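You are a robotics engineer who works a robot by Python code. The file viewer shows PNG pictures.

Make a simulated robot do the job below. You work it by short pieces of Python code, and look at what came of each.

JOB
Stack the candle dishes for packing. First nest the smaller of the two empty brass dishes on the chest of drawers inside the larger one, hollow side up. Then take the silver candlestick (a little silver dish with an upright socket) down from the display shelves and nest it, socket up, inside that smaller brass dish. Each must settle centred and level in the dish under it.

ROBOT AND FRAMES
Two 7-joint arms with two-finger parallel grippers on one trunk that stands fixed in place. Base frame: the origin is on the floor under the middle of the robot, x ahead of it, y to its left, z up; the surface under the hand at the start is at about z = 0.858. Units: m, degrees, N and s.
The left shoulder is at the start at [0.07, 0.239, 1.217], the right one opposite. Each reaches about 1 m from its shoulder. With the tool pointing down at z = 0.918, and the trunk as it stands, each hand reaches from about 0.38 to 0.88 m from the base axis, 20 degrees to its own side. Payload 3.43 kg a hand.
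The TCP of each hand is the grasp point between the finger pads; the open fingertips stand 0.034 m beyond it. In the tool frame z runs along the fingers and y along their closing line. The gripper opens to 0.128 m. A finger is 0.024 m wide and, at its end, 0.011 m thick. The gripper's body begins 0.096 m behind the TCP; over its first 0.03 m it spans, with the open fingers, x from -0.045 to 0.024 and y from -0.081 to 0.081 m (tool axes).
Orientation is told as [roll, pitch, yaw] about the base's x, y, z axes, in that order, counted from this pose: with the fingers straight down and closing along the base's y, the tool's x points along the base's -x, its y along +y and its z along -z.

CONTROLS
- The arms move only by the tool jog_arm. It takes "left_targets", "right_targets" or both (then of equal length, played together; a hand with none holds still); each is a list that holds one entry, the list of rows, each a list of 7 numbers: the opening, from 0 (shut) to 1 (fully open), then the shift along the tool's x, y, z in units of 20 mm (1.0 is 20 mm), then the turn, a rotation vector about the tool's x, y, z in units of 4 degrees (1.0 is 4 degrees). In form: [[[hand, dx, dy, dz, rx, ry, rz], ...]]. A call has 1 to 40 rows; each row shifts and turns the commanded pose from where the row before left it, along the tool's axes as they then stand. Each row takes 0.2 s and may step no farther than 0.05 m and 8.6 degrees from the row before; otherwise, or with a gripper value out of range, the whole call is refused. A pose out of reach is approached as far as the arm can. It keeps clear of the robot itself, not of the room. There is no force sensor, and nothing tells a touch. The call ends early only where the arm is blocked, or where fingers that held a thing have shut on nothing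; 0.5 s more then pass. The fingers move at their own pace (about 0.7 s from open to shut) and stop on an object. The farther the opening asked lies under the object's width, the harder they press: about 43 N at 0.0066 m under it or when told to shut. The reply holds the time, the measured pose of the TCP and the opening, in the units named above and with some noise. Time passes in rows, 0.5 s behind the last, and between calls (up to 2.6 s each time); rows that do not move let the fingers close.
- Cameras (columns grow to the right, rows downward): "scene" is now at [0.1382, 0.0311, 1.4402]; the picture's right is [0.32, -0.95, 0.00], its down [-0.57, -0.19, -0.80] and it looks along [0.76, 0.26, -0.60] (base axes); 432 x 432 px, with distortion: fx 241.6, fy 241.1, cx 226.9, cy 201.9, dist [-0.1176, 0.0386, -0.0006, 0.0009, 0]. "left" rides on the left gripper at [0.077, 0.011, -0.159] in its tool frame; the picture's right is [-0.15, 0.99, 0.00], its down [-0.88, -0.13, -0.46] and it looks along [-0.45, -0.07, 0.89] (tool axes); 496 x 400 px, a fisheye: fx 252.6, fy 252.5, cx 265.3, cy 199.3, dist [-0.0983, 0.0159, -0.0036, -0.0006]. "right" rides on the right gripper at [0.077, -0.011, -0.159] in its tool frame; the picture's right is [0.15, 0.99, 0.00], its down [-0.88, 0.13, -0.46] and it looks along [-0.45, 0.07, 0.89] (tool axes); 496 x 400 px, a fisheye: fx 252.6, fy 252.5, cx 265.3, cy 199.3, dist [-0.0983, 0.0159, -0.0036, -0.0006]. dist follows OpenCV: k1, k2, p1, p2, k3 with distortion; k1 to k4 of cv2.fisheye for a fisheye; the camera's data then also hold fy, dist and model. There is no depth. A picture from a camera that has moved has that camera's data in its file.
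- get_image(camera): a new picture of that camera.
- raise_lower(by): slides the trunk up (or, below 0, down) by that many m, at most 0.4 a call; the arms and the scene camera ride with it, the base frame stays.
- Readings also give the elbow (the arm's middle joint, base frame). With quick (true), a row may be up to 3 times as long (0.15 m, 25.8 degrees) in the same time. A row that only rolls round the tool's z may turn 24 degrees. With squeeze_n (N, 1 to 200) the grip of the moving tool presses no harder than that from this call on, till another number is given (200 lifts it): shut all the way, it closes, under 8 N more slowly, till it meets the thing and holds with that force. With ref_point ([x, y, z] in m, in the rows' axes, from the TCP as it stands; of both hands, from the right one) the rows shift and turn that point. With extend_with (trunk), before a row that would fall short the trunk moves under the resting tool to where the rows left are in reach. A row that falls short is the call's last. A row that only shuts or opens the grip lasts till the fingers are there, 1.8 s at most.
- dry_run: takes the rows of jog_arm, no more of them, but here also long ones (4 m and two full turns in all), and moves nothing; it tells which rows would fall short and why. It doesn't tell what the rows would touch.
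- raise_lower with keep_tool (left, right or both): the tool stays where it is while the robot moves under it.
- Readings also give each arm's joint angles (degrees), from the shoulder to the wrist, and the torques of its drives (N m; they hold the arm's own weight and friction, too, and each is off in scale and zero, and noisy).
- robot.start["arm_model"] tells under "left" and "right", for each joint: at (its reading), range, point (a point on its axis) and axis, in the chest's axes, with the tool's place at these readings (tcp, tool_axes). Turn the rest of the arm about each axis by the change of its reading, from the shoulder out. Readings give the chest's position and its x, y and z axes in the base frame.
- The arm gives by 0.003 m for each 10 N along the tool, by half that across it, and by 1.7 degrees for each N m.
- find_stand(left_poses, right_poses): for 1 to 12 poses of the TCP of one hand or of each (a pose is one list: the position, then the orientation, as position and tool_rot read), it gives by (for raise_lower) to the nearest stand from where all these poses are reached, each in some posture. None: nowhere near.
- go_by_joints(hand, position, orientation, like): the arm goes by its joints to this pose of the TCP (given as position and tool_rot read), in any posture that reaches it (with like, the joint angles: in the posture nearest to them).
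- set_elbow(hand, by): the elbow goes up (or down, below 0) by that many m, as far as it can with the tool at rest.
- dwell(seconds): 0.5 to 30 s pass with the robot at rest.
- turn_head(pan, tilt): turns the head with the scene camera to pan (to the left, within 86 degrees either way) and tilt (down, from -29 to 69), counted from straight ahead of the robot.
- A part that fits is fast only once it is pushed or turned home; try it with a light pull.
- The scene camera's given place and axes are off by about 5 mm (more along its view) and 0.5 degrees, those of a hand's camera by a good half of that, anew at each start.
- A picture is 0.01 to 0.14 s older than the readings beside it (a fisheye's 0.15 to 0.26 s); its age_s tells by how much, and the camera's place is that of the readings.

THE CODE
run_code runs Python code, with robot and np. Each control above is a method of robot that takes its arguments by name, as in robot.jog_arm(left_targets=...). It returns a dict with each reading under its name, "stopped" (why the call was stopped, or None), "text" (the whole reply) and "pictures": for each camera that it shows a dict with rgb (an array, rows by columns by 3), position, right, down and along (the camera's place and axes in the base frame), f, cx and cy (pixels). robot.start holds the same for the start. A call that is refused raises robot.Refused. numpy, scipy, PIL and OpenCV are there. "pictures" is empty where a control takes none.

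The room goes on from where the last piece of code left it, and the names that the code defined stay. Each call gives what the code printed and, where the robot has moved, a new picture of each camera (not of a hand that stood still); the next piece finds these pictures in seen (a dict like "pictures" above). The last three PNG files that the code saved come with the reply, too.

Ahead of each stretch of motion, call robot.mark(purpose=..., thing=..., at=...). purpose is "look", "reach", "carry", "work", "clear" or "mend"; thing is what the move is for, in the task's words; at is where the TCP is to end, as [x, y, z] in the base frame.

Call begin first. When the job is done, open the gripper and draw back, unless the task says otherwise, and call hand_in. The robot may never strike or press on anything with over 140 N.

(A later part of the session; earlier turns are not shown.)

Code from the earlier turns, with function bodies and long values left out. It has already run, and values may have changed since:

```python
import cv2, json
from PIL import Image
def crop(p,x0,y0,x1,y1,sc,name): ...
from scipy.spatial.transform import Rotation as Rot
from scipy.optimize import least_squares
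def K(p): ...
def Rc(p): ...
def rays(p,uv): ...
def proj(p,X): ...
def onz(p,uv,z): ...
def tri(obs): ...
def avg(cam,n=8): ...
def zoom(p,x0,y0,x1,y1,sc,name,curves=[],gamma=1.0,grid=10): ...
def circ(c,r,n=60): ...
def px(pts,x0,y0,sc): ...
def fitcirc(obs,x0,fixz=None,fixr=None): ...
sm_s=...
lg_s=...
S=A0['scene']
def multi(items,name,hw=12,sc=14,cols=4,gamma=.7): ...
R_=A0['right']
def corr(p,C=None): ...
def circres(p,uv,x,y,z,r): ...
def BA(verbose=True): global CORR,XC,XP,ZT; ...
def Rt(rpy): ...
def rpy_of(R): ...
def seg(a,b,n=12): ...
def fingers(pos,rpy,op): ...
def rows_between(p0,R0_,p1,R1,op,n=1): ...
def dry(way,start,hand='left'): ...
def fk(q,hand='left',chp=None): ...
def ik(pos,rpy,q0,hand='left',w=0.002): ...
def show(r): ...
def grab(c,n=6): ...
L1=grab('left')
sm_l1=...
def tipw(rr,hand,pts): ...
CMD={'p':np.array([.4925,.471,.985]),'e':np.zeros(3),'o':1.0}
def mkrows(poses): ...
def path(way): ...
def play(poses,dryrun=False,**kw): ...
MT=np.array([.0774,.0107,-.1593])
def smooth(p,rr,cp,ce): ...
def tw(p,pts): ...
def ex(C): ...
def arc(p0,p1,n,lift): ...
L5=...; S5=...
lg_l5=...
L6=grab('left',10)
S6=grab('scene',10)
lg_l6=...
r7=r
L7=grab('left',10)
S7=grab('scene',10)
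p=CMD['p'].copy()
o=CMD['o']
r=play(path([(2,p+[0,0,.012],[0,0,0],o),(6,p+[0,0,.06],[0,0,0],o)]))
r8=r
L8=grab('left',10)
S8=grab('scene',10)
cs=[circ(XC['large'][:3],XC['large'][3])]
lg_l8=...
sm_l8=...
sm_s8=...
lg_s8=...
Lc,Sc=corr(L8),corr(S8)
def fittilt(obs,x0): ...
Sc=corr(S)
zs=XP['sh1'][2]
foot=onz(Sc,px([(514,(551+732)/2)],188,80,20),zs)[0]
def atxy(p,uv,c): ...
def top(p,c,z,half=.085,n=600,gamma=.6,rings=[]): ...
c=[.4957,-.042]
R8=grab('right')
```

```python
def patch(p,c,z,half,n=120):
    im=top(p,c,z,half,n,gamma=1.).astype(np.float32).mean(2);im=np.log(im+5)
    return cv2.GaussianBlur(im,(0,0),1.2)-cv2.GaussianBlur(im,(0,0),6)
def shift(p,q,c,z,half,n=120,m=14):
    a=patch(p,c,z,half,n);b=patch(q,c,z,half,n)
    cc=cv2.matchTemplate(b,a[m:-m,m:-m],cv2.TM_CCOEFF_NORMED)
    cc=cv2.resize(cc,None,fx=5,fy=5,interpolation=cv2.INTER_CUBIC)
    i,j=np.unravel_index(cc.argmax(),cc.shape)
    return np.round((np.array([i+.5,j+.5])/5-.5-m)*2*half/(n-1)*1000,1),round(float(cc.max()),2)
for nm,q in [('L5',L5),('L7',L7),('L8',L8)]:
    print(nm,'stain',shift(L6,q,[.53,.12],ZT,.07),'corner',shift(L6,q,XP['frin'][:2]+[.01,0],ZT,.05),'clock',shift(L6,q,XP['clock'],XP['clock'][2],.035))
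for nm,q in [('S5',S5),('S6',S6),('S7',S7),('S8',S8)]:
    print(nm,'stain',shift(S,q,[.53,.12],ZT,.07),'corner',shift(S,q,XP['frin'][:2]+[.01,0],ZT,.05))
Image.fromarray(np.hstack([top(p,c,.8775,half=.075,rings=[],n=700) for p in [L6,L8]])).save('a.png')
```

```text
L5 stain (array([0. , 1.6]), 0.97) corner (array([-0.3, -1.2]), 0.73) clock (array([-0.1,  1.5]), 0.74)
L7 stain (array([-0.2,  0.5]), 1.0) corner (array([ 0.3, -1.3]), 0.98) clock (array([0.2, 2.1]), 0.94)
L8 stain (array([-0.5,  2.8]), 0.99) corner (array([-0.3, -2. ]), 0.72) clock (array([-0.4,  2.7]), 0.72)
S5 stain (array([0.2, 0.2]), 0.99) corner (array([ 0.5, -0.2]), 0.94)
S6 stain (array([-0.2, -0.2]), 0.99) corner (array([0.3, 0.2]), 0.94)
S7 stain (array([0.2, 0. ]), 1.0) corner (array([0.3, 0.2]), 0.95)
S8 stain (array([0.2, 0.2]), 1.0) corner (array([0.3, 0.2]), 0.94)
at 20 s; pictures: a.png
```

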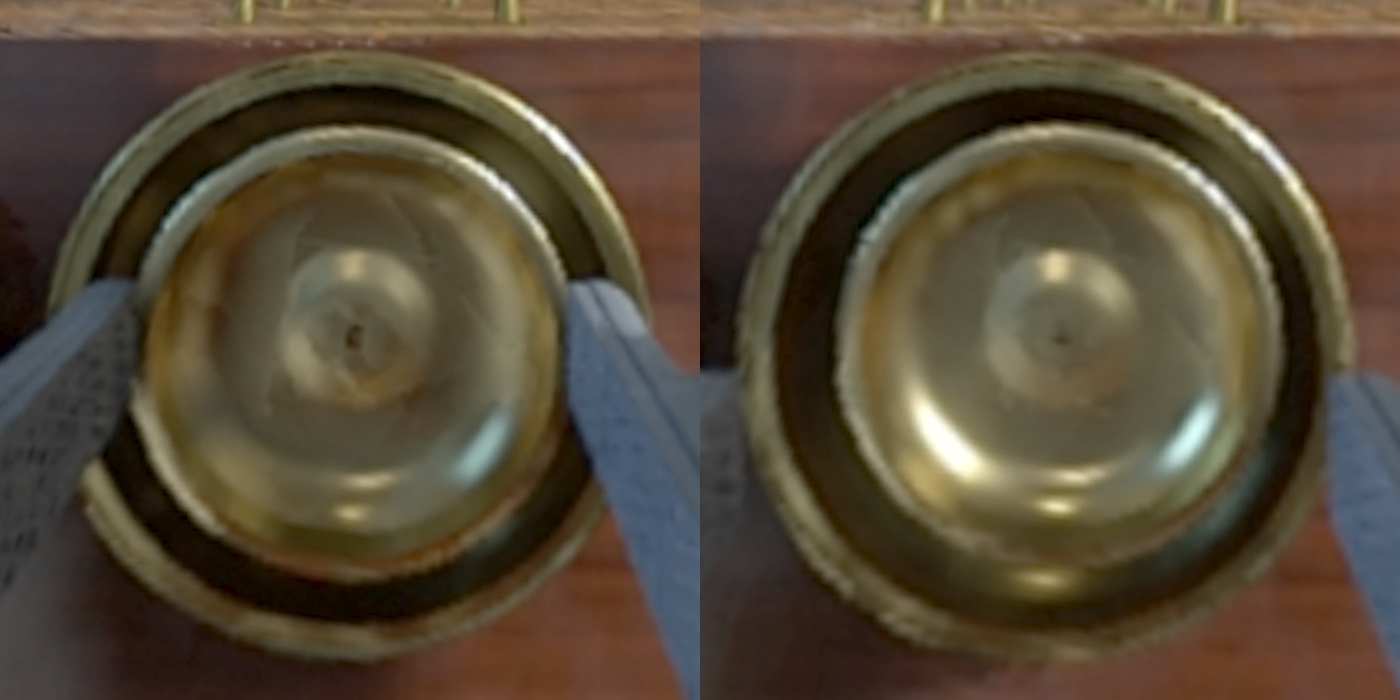

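```python
def bez(ctrl,n):
    from math import comb
    C=np.array(ctrl,float);k=len(C)-1
    u=np.arange(1,n+1)/n;t=u*u*(3-2*u)
    return sum(np.outer(comb(k,i)*t**i*(1-t)**(k-i),C[i]) for i in range(k+1))
cur=lambda:np.r_[CMD['p'],CMD['e'],CMD['o']]
oo=.055/.128
reachP=bez([cur(),[.50,.03,1.12,0,-15,0,.65],[.58,.30,1.30,0,-60,0,oo],[.735,.3065,1.285,0,-60,0,oo]],20)
play(reachP,dryrun=True)
q=np.array(r8['left_joint angles'])
for v in reachP[1::2]:
    q,e,el=ik(v[:3],v[3:6],q,w=1e-5);R=Rt(v[3:6])
    print('tip',(v[:3]+R[:,2]*.034).round(3),'cam',(v[:3]+R@MT).round(3),'wrist',fk(q)[2][5].round(2),'elbow',el.round(2),q.round(0))
for yaw in [-55,-65,-75]:
    print(yaw,dry([([.55,.16,1.18],[0,-35,0]),([.735,.3065,1.285],[0,-60,0]),([.825,.3065,1.266],[0,-60,0]),([.62,.28,1.285],[0,-60,-10]),([.53,.08,1.1],[0,-60,yaw*.8]),([.485,-.023,.96],[0,-60,yaw]),([.485,-.023,.915],[0,-60,yaw])],(CMD['p'],CMD['e']))['text'])
```

```text
max step (np.float64(0.04844100135068258), np.float64(5.980957383984381)) every row is in reach
tip [ 0.496 -0.034  0.948] cam [ 0.414 -0.024  1.14 ] wrist [ 0.49 -0.03  1.22] elbow [0.49 0.3  1.27] [  99.   12. -100.  110.  -86.   80.  -84.]
tip [ 0.502 -0.013  0.983] cam [ 0.406 -0.002  1.168] wrist [ 0.48 -0.01  1.25] elbow [0.48 0.32 1.29] [101.  16. -97. 114. -87.  83. -82.]
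tip [0.516 0.028 1.036] cam [0.397 0.039 1.206] wrist [0.45 0.03 1.3 ] elbow [0.46 0.36 1.37] [ 112.   21. -102.  120.  -87.   78.  -82.]
tip [0.542 0.088 1.098] cam [0.393 0.099 1.244] wrist [0.43 0.09 1.35] elbow [0.42 0.42 1.4 ] [ 119.   29. -101.  126.  -91.   81.  -84.]
tip [0.578 0.157 1.162] cam [0.403 0.168 1.274] wrist [0.42 0.16 1.38] elbow [0.37 0.49 1.4 ] [122.  40. -99. 129. -99.  83. -90.]
tip [0.624 0.222 1.215] cam [0.43  0.233 1.292] wrist [0.43 0.22 1.4 ] elbow [0.33 0.54 1.37] [ 121.   50.  -95.  128. -108.   83. -100.]
tip [0.673 0.27  1.25 ] cam [0.47  0.281 1.299] wrist [0.45 0.27 1.41] elbow [0.31 0.57 1.35] [ 119.   55.  -93.  123. -116.   78. -108.]
tip [0.718 0.296 1.266] cam [0.513 0.307 1.3  ] wrist [0.49 0.3  1.41] elbow [0.31 0.58 1.33] [ 114.   56.  -90.  117. -121.   74. -115.]
tip [0.752 0.305 1.269] cam [0.546 0.316 1.299] wrist [0.52 0.31 1.4 ] elbow [0.32 0.57 1.32] [ 113.   55.  -90.  112. -122.   71. -117.]
tip [0.764 0.306 1.268] cam [0.558 0.317 1.298] wrist [0.53 0.31 1.4 ] elbow [0.33 0.57 1.32] [ 112.   54.  -90.  109. -123.   70. -118.]
-55 every row is in reach
-65 every row is in reach
-75 every row is in reach
at 20 s; pictures: scene
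```

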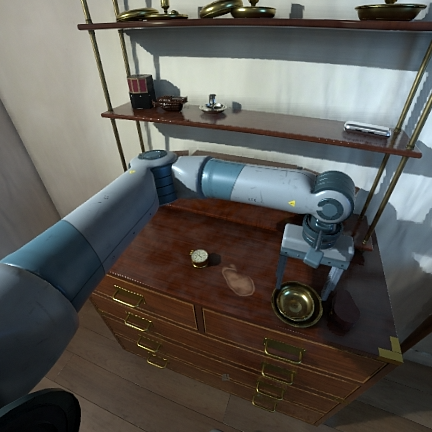

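```python
reachP=bez([cur(),[.51,.07,1.08,0,-15,0,.65],[.58,.305,1.29,0,-60,0,oo],[.735,.3065,1.285,0,-60,0,oo]],21)
print(min(np.linalg.norm(v[:3]-Rt(v[3:6])[:,2]*.236-[.438,.13,1.478]) for v in reachP))
print([ (v[:3]+Rt(v[3:6])[:,2]*.034).round(3) for v in reachP[12:18]])
robot.mark(purpose='reach',thing='silver candlestick',at=[.825,.3065,1.266])
r=play(reachP)
r9=r;L9=grab('left',10);smooth(L9,r,CMD['p'],0);S9=grab('scene',10);R9=grab('right',6)
cs=[circ([.8444,.3065,1.229],.042),circ([.8444,.3065,1.267],.0105,24)]
zoom(corr(L9),200,90,330,200,9,'a.png',cs,gamma=.8)
zoom(corr(S9),110,0,290,160,6,'b.png',[],gamma=.8)
```

```text
0.12448735973078638
[array([0.635, 0.243, 1.21 ]), array([0.658, 0.264, 1.23 ]), array([0.681, 0.281, 1.246]), array([0.702, 0.293, 1.257]), array([0.722, 0.3  , 1.263]), array([0.739, 0.304, 1.267])]
None {'clock': 25.7, 'left_position': [0.7362, 0.3078, 1.2853], 'left_tool_rot': [-0.3, -59.8, -0.1], 'left_opening': 0.0553, 'left_joint angles': [101.2, 53.0, -74.4, 109.8, -125.1, 76.9, -123.3], 'left_joint torques': [23.99, -2.78, 8.63, -1.55, -0.92, -0.33, 0.08], 'left_elbow': [0.3481, 0.5607, 1.2846], 'chest position': [0.0044, 0.0028, 1.217]}
cam [0.7353 0.3076 1.2856] read [0.7362, 0.3078, 1.2853] cmd [0.735  0.3065 1.285 ]
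at 26 s; pictures: scene, left, a.png, b.png
```

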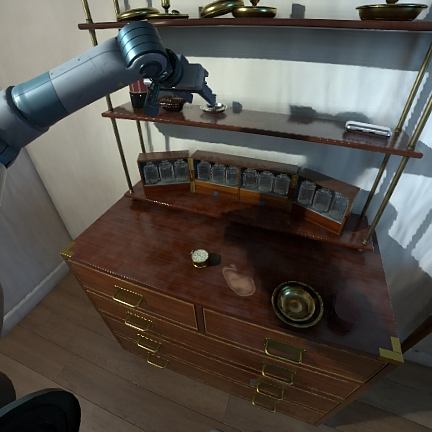

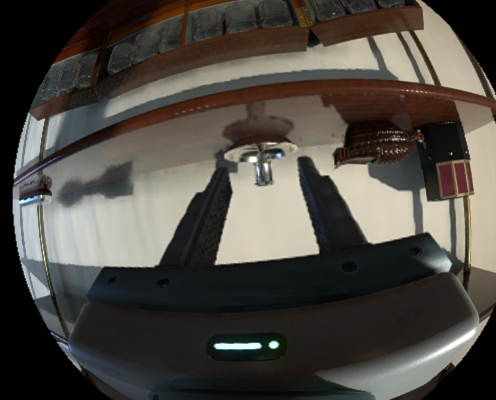

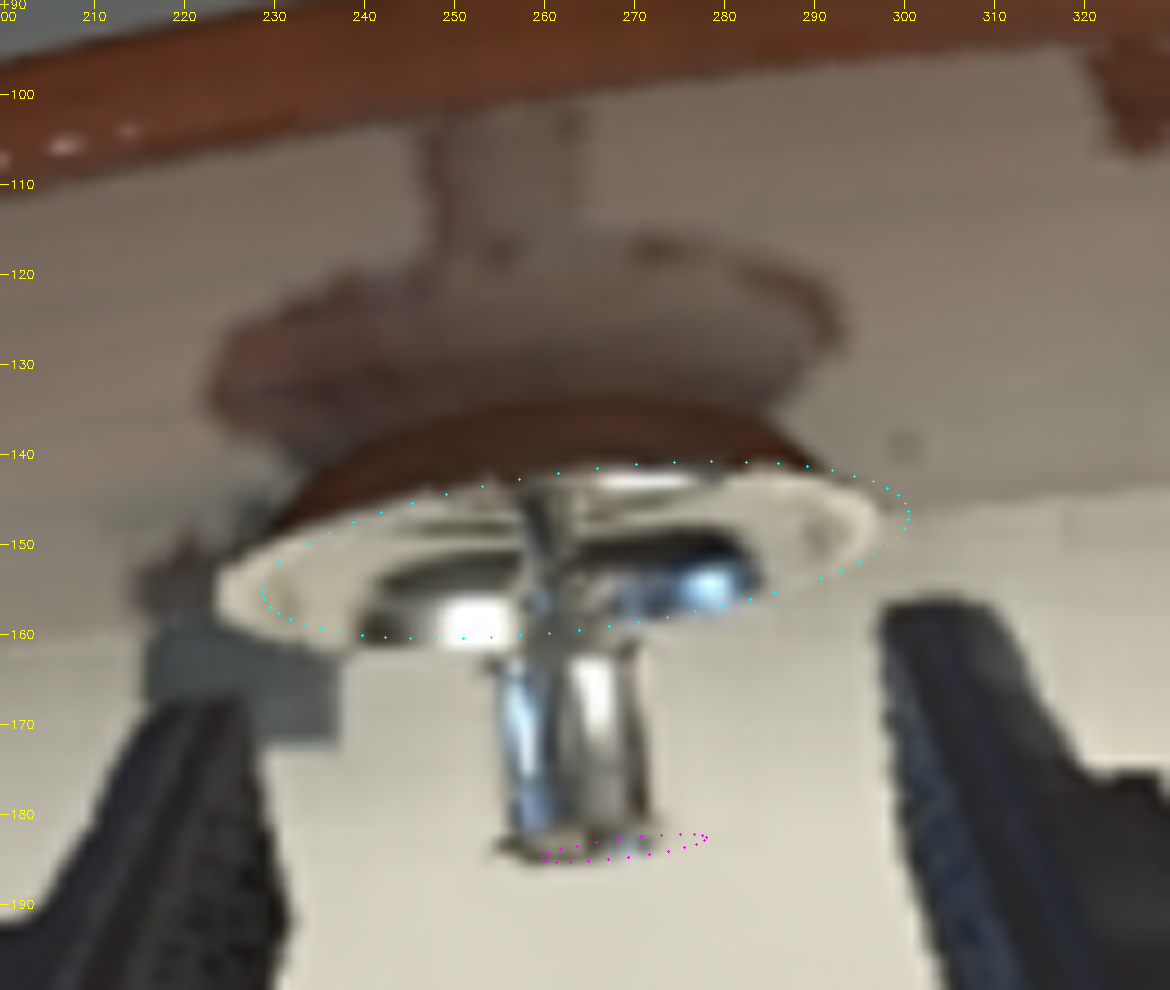

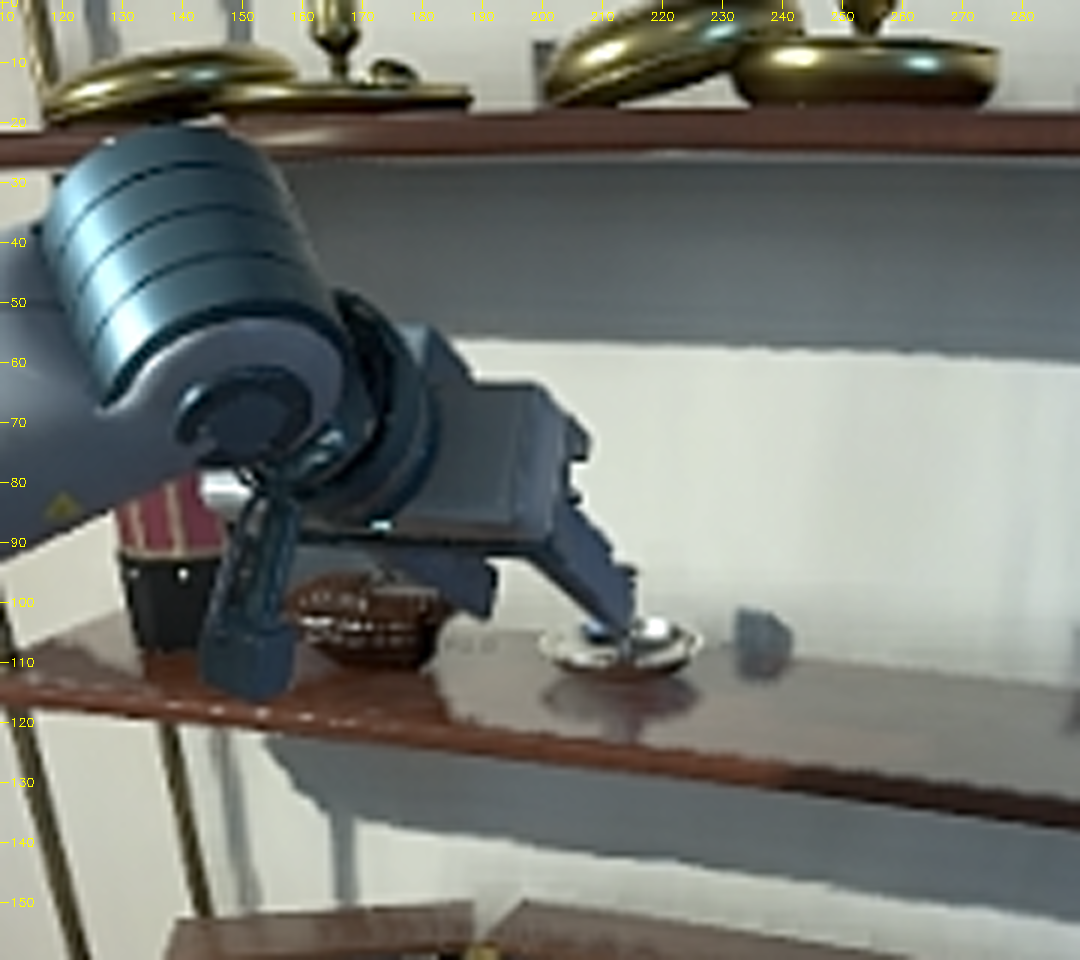

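```python
cs_l9=px([(214,592),(240,556),(330,516),(440,487),(600,468),(740,466),(830,484),(879,520),(850,562),(770,596),(690,622),(470,653),(370,652),(270,632)],200,90,9)
cs_s=px([(237,550),(262,592),(380,622),(513,630),(650,618),(760,590),(789,552),(740,497),(640,474),(420,474),(290,502)],188,80,20)
CS,e=fitcirc([(corr(L9),cs_l9),(corr(S),cs_s)],[.84,.305,1.23,.042]);print(CS,e)
print(tri([(corr(L9),px([(585,848)],200,90,9)[0]),(corr(S),px([(507,297)],188,80,20)[0])]))
print(tri([(corr(L9),px([(546.5,556)],200,90,9)[0]),(corr(S),px([(513,551)],188,80,20)[0])]))
print('mirror',tri([(corr(L9),px([(527,363)],200,90,9)[0]),(corr(S),px([(515,732)],188,80,20)[0])]))
print(atxy(corr(L9),px([(214,592),(879,520),(205,398),(850,330),(503,750),(648,735),(492,855),(675,838),(487,668),(640,648),(565,650),(585,850),(320,470),(775,420)],200,90,9),CS[:3]))
Image.fromarray(np.hstack([top(p,c,.8775,half=.08,rings=[.0656],n=600) for p in [S9,R9]])).save('a.png')
```

```text
[0.8338 0.3019 1.2321 0.0422] 0.4
(array([0.8347, 0.3025, 1.2684]), [array([0.3, 0.8]), array([0.1, 0.3])])
(array([0.8337, 0.3021, 1.2313]), [array([0.1, 0.6]), array([-0. ,  0.3])])
mirror (array([0.8343, 0.3026, 1.2041]), [array([-0. , -0.2]), array([ 0. , -0.1])])
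[[0.8311 0.2601 1.2293]
 [0.8365 0.344  1.2306]
 [0.8312 0.261  1.203 ]
 [0.8365 0.3443 1.2046]
 [0.8333 0.2939 1.2543]
 [0.8344 0.3117 1.2547]
 [0.8331 0.291  1.267 ]
 [0.8345 0.3134 1.2677]
 [0.8332 0.2931 1.2438]
 [0.8345 0.3121 1.2437]
 [0.8339 0.3029 1.2428]
 [0.8338 0.3023 1.2679]
 [0.8321 0.275  1.2152]
 [0.8358 0.3329 1.216 ]]
at 26 s; pictures: a.png
```

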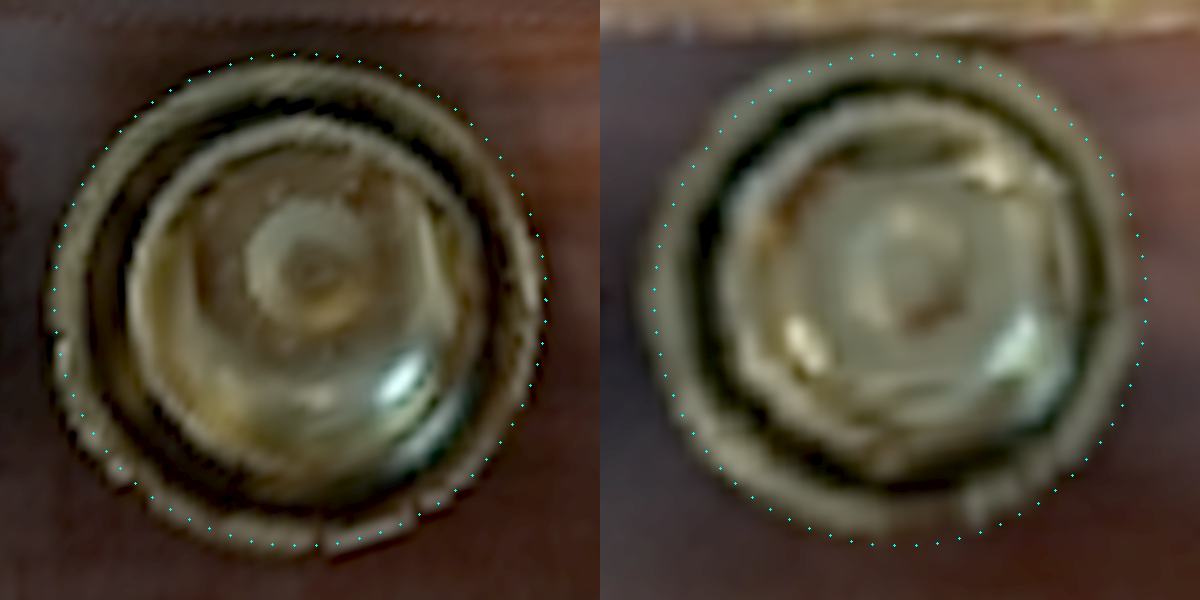

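```python
o2=.042/.128
r=play(bez([cur(),[.775,.3015,1.28,0,-60,0,o2],[.8145,.3015,1.265,0,-60,0,o2]],9))
r10=r;L10=grab('left',10);smooth(L10,r,CMD['p'],0);S10=grab('scene',10)
cs=[circ(CS[:3],CS[3]),circ([CS[0],CS[1],1.268],.011,24),fingers(L10['tcp'],rpy_of(L10['R']),r['left_opening']+.0034)]
zoom(corr(L10),195,105,335,220,8,'a.png',cs,gamma=.7)
zoom(corr(S10),180,70,250,130,14,'b.png',cs,gamma=.8)
```

```text
None {'clock': 27.8, 'left_position': [0.8157, 0.3032, 1.2656], 'left_tool_rot': [-0.2, -59.9, 0.2], 'left_opening': 0.0427, 'left_joint angles': [98.3, 46.4, -75.8, 95.8, -128.0, 69.9, -128.3], 'left_joint torques': [26.28, -1.76, 8.67, -0.49, -0.95, -0.52, 0.08], 'left_elbow': [0.3844, 0.5269, 1.2698], 'chest position': [0.0048, 0.0026, 1.217]}
cam [0.8139 0.3024 1.2658] read [0.8157, 0.3032, 1.2656] cmd [0.8145 0.3015 1.265 ]
at 28 s; pictures: scene, left, a.png, b.png
```

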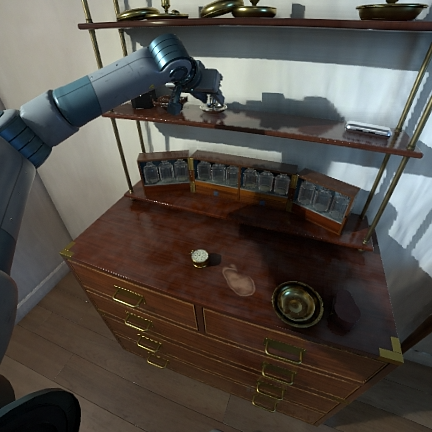

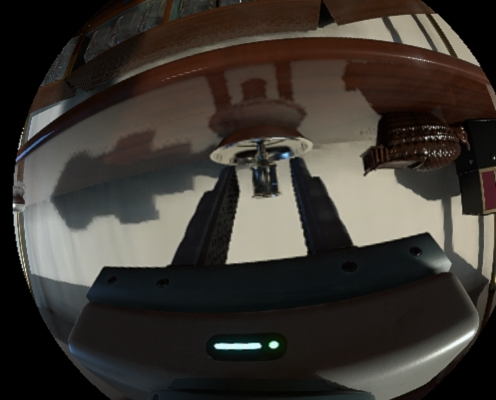

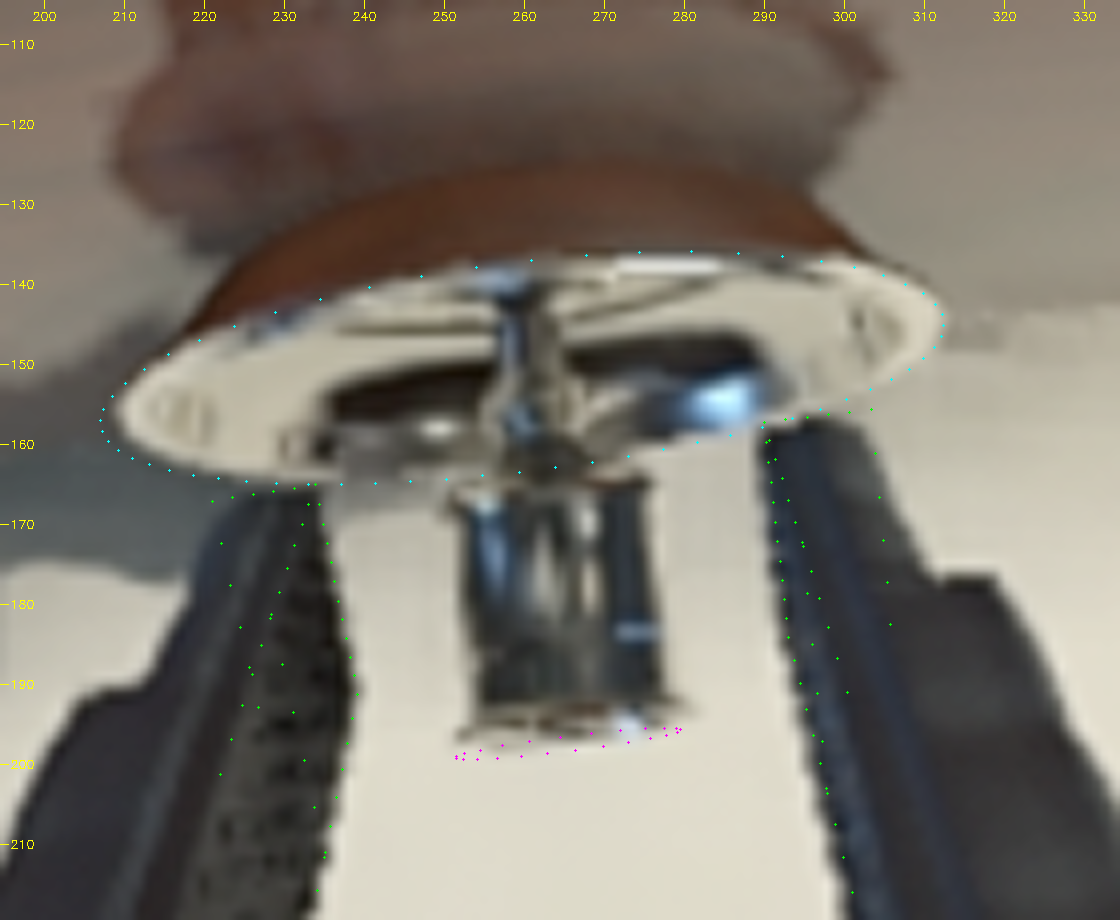

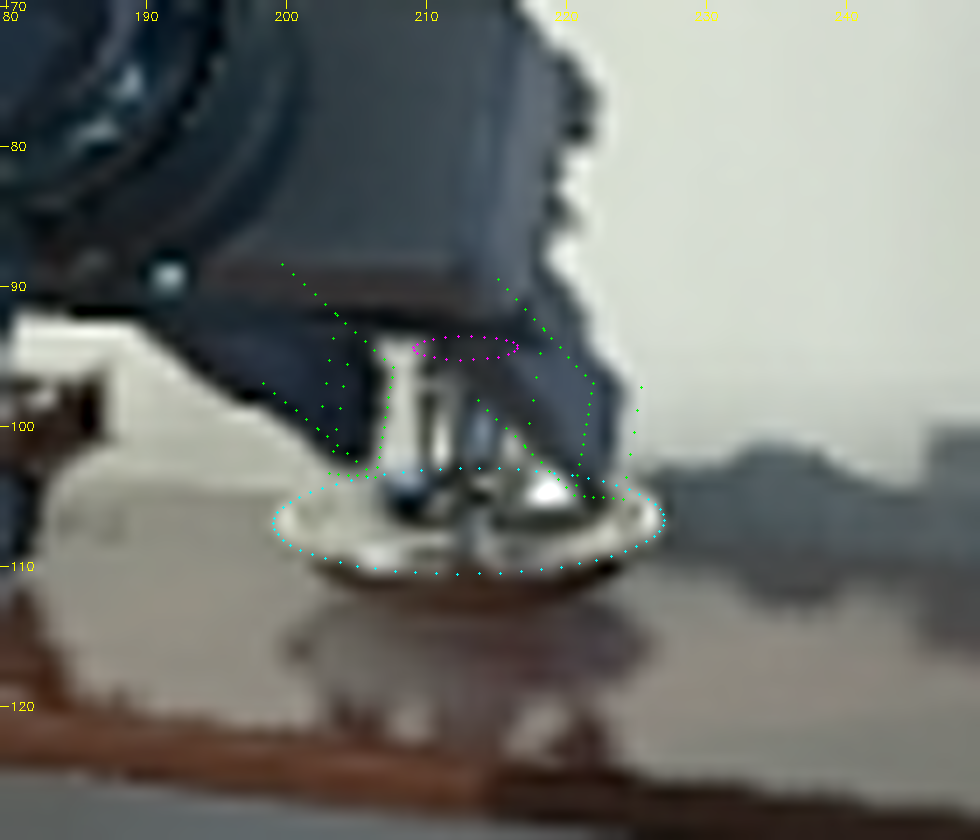

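```python
cs_l10=px([(113,415),(135,375),(190,338),(280,308),(400,280),(520,260),(650,250),(780,254),(870,265),(920,285),(944,320),(920,365),(860,400),(770,428),(660,450),(420,480),(300,483),(210,473),(140,450)],195,105,8)
print(fitcirc([(corr(L9),cs_l9),(corr(L10),cs_l10),(corr(S),cs_s)],CS))
print(fitcirc([(corr(L9),cs_l9),(corr(L10),cs_l10)],CS))
print(fitcirc([(corr(L10),cs_l10),(corr(S),cs_s)],CS))
CS2=fitcirc([(corr(L9),cs_l9),(corr(L10),cs_l10),(corr(S),cs_s)],CS)[0]
q=atxy(corr(L10),px([(470,610),(657,595),(575,722),(550,488)],195,105,8),CS2[:3]);print(q)
print((q-L10['tcp'])@L10['R'])
```

```text
(array([0.8349, 0.3024, 1.2317, 0.0423]), 0.42)
(array([0.8336, 0.3025, 1.232 , 0.042 ]), 0.45)
(array([0.8356, 0.3026, 1.2315, 0.0424]), 0.37)
[[0.8344 0.2939 1.2537]
 [0.8355 0.3123 1.2545]
 [0.8349 0.3028 1.2659]
 [0.8349 0.3032 1.2425]]
[[ 0.0003 -0.0084  0.023 ]
 [-0.001   0.01    0.0235]
 [-0.0106  0.0005  0.0173]
 [ 0.0097  0.0009  0.029 ]]
at 28 s; pictures: none, as the robot has not moved
```

```python
r=play(path([(1,CMD['p'],CMD['e'],0.)]),squeeze_n=20)
r11=r;L11=grab('left',10);smooth(L11,r,CMD['p'],0)
cs=[circ(CS2[:3],CS2[3])]
zoom(corr(L11),195,105,335,220,8,'a.png',cs,gamma=.7)
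```

```text
None {'clock': 29.4, 'left_position': [0.816, 0.3032, 1.2656], 'left_tool_rot': [-0.3, -60.0, 0.4], 'left_opening': 0.0233, 'left_joint angles': [98.3, 46.4, -75.7, 95.7, -128.0, 69.9, -128.3], 'left_joint torques': [26.93, -1.31, 9.51, -0.18, -1.07, -0.69, 0.09], 'left_elbow': [0.3844, 0.5269, 1.2698], 'chest position': [0.0049, 0.0026, 1.217]}
cam [0.8142 0.3024 1.2659] read [0.816, 0.3032, 1.2656] cmd [0.8145 0.3015 1.265 ]
at 29 s; pictures: scene, left, a.png
```

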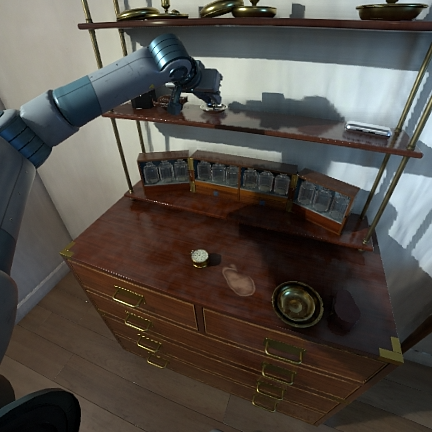

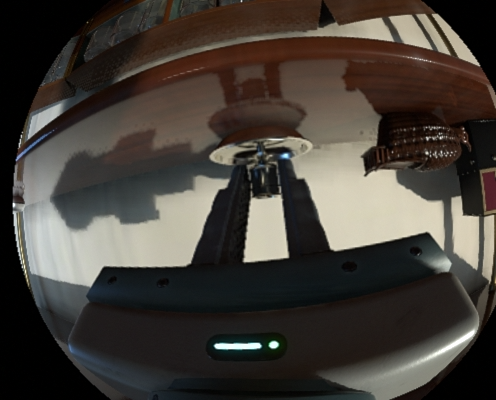

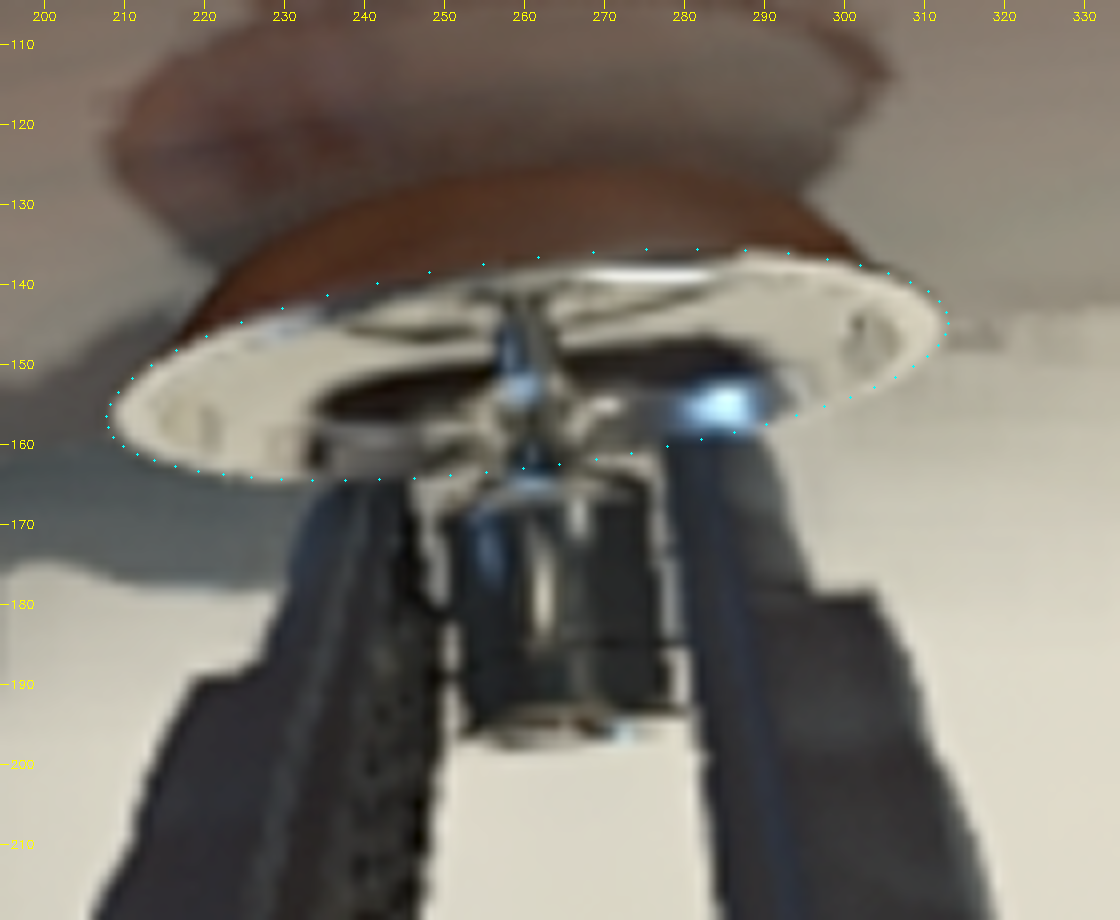

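```python
robot.mark(purpose='carry',thing='silver candlestick',at=[.485,-.022,.912])
p=CMD['p'].copy();E=[0,-60,0]
r=play(path([(3,p+[-.004,0,.013],E,0.),(6,p+[-.045,-.002,.022],E,0.),(9,p+[-.075,-.005,.024],E,0.)]))
r12=r;L12=grab('left',10);smooth(L12,r,CMD['p'],0);S12=grab('scene',10)
CT=(CS2[:3]-L11['tcp'])@L11['R'];UT=np.array([0,0,1.])@L11['R']
def held(p): return (circ(CS2[:3],CS2[3])-L11['tcp'])@L11['R']@p['R'].T+p['tcp']
zoom(corr(L12),195,105,335,220,8,'a.png',[held(L12)],gamma=.7)
zoom(corr(S12),165,65,235,125,14,'b.png',[held(L12)],gamma=.8)
```

```text
None {'clock': 31.6, 'left_position': [0.7416, 0.2958, 1.2882], 'left_tool_rot': [-0.3, -60.0, 0.2], 'left_opening': 0.0233, 'left_joint angles': [101.0, 51.2, -73.9, 109.2, -126.0, 77.8, -122.5], 'left_joint torques': [24.98, -1.88, 9.22, -0.79, -0.97, -0.41, 0.02], 'left_elbow': [0.3552, 0.5534, 1.2819], 'chest position': [0.0045, 0.0026, 1.217]}
cam [0.7398 0.2954 1.2885] read [0.7416, 0.2958, 1.2882] cmd [0.7395 0.2965 1.289 ]
at 32 s; pictures: scene, left, a.png, b.png
```

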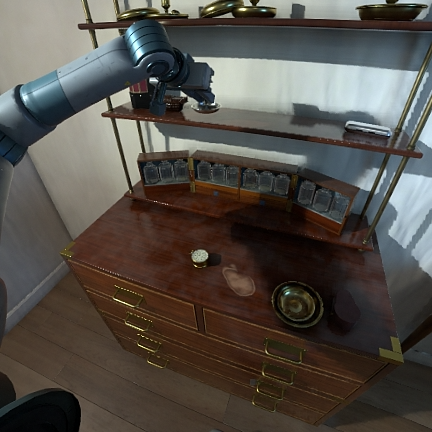

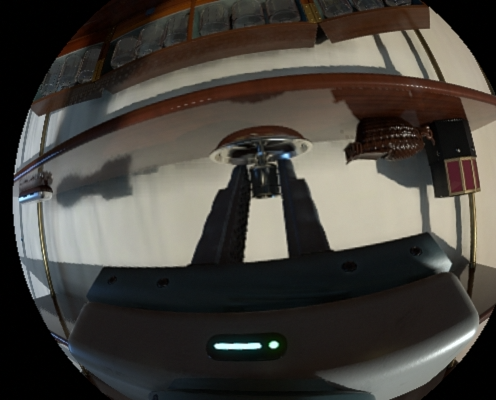

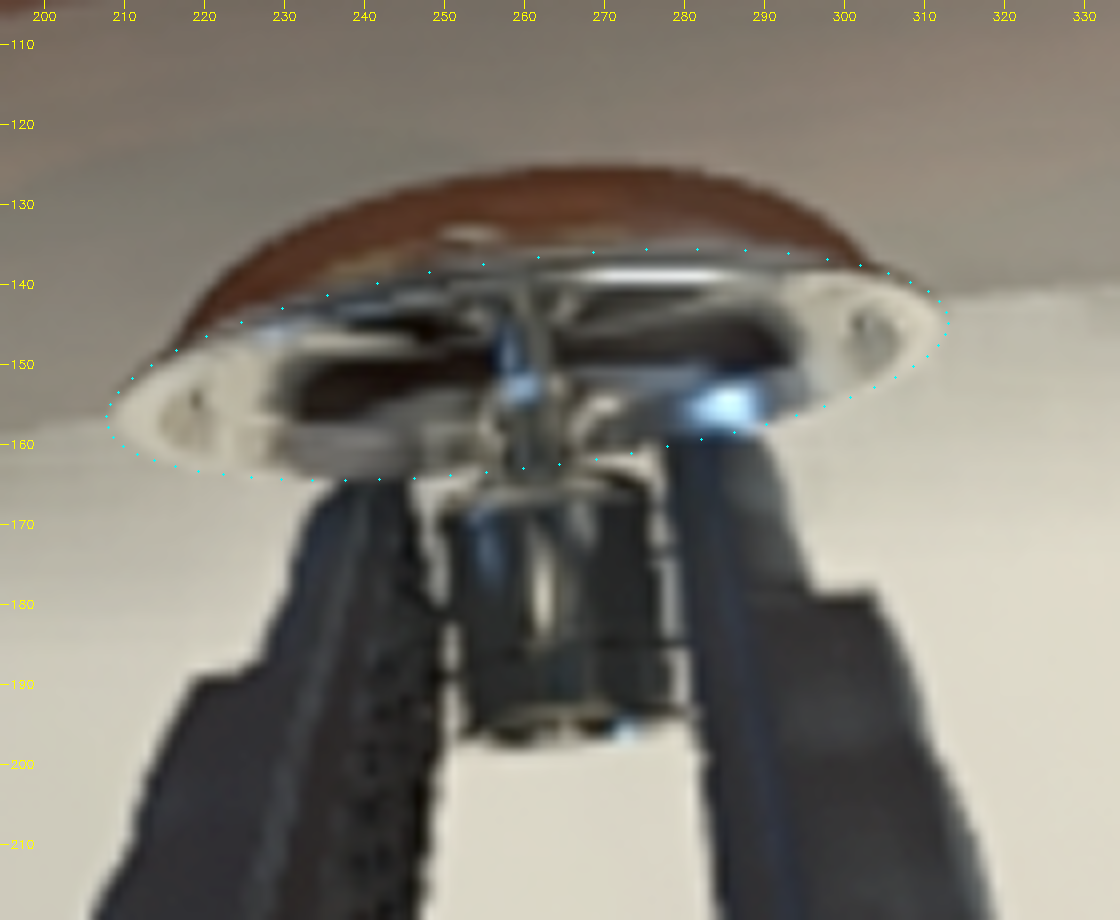

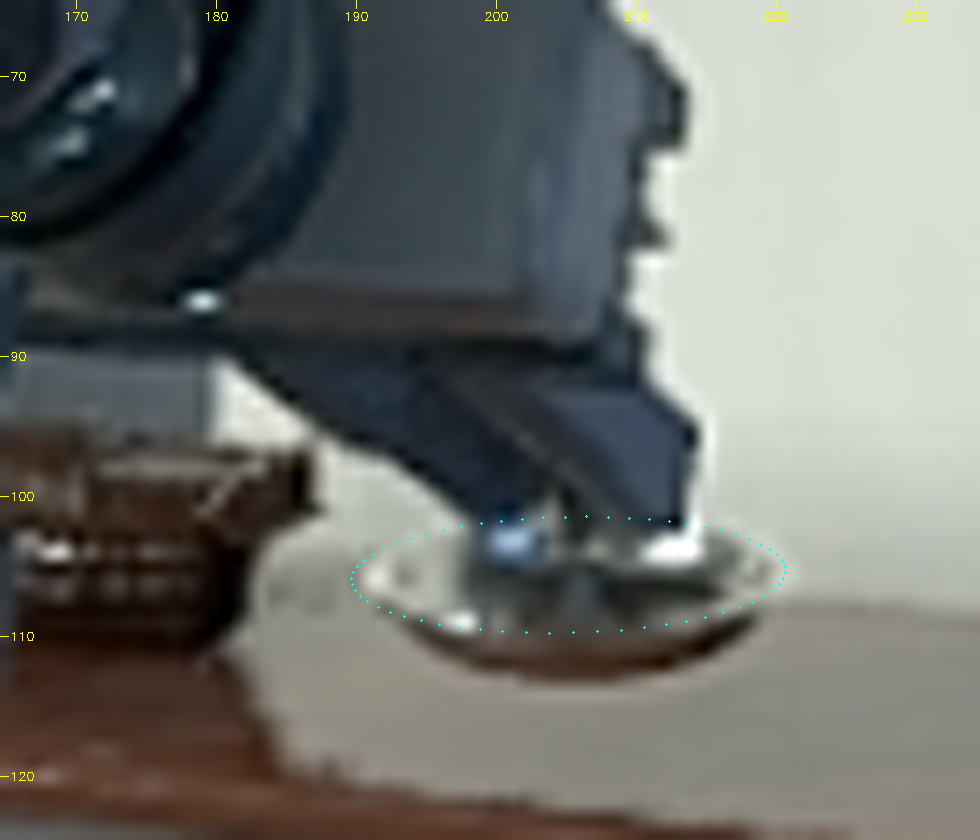

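```python
YAW=-70
E2=[0,-60,YAW]
off=Rt(E2)@CT;print('rim centre from TCP',off)
hov=np.array([.4935-off[0],-.0402-off[1],.945])
carryP=bez([cur(),[.60,.27,1.305,0,-60,-12,0],[.54,.12,1.22,0,-60,-58,0],[hov[0],hov[1],1.04,*E2,0],[*hov,*E2,0]],28)
play(carryP,dryrun=True)
q=np.array(r12['left_joint angles'])
for v in carryP[1::2]:
    q,e,el=ik(v[:3],v[3:6],q,w=1e-6);R=Rt(v[3:6]);c_=v[:3]+R@CT
    print('far edge x %.3f base z %.3f'%(c_[0]+.042,c_[2]-.015),'cam',(v[:3]+R@MT).round(3),'wrist',fk(q)[2][5].round(2),'elbow',el.round(2),q.round(0),round(e,3))
```

```text
rim centre from TCP [ 0.007  -0.0188 -0.0338]
max step (np.float64(0.03610811053975472), np.float64(5.469191157024866)) every row is in reach
far edge x 0.794 base z 1.241 cam [0.555 0.308 1.302] wrist [0.53 0.3  1.41] elbow [0.35 0.56 1.28] [ 101.   52.  -74.  110. -125.   78. -123.] 0.0
far edge x 0.772 base z 1.242 cam [0.534 0.309 1.303] wrist [0.51 0.3  1.41] elbow [0.34 0.57 1.29] [ 103.   54.  -75.  114. -123.   76. -122.] 0.0
far edge x 0.742 base z 1.239 cam [0.506 0.31  1.301] wrist [0.48 0.3  1.41] elbow [0.33 0.58 1.28] [ 102.   56.  -73.  119. -120.   75. -124.] 0.0
far edge x 0.707 base z 1.230 cam [0.478 0.308 1.291] wrist [0.45 0.31 1.4 ] elbow [0.31 0.59 1.28] [ 103.   59.  -74.  124. -116.   71. -126.] 0.0
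far edge x 0.671 base z 1.209 cam [0.456 0.301 1.271] wrist [0.43 0.3  1.38] elbow [0.3  0.6  1.27] [ 101.   61.  -73.  129. -113.   65. -129.] 0.0
far edge x 0.637 base z 1.177 cam [0.442 0.285 1.239] wrist [0.41 0.29 1.34] elbow [0.3  0.6  1.26] [  98.   61.  -74.  134. -112.   57. -133.] 0.0
far edge x 0.607 base z 1.135 cam [0.437 0.26  1.196] wrist [0.41 0.27 1.3 ] elbow [0.32 0.59 1.24] [  93.   59.  -76.  137. -114.   51. -137.] 0.0
far edge x 0.581 base z 1.085 cam [0.437 0.23  1.146] wrist [0.41 0.25 1.25] elbow [0.34 0.57 1.21] [  87.   55.  -79.  138. -119.   45. -140.] 0.0
far edge x 0.561 base z 1.034 cam [0.437 0.199 1.095] wrist [0.42 0.22 1.2 ] elbow [0.36 0.55 1.17] [  80.   51.  -81.  138. -125.   42. -143.] 0.0
far edge x 0.548 base z 0.986 cam [0.438 0.174 1.048] wrist [0.42 0.2  1.15] elbow [0.38 0.53 1.14] [  74.   47.  -84.  136. -131.   40. -145.] 0.0
far edge x 0.540 base z 0.947 cam [0.437 0.158 1.008] wrist [0.42 0.18 1.11] elbow [0.38 0.52 1.11] [  70.   45.  -86.  134. -136.   38. -146.] 0.0
far edge x 0.537 base z 0.919 cam [0.436 0.151 0.98 ] wrist [0.42 0.17 1.09] elbow [0.38 0.51 1.09] [  68.   43.  -89.  133. -140.   36. -145.] 0.0
far edge x 0.536 base z 0.902 cam [0.436 0.148 0.963] wrist [0.42 0.17 1.07] elbow [0.38 0.51 1.08] [  66.   43.  -89.  132. -142.   35. -146.] 0.0
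far edge x 0.535 base z 0.896 cam [0.436 0.148 0.958] wrist [0.42 0.17 1.06] elbow [0.38 0.51 1.08] [  65.   43.  -89.  131. -143.   35. -146.] 0.0
at 32 s; pictures: scene
```

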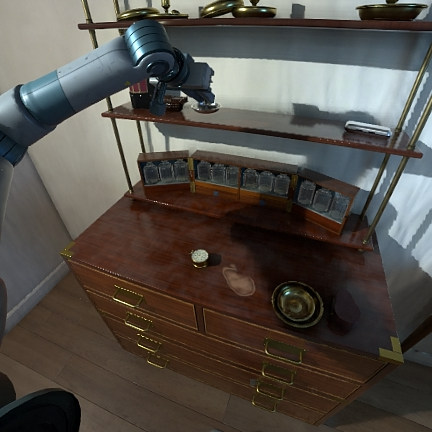

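```python
r=play(carryP)
r13=r;L13=grab('left',10);smooth(L13,r,CMD['p'],0);S13=grab('scene',12);R13=grab('right',12)
cs=[held(L13),circ([.4935,-.0402,.8775],.0478),circ([.4957,-.043,.8775],.0656)]
zoom(corr(L13),170,70,350,215,7,'a.png',cs,gamma=.6)
zoom(corr(S13),260,260,340,340,12,'b.png',cs,gamma=.6)
zoom(corr(R13),200,88,265,148,14,'c.png',cs,gamma=.7)
```

```text
None {'clock': 37.4, 'left_position': [0.4867, -0.0215, 0.9462], 'left_tool_rot': [-0.6, -59.9, -69.3], 'left_opening': 0.0233, 'left_joint angles': [62.4, 42.6, -85.4, 131.8, -140.8, 37.0, -149.2], 'left_joint torques': [20.44, 3.35, 7.68, 4.06, -0.58, -0.89, 0.05], 'left_elbow': [0.3688, 0.5095, 1.0609], 'chest position': [0.0037, 0.001, 1.2178]}
cam [ 0.4862 -0.0212  0.9463] read [0.4867, -0.0215, 0.9462] cmd [ 0.4865 -0.0214  0.945 ]
at 37 s; pictures: scene, left, a.png, b.png, c.png
```

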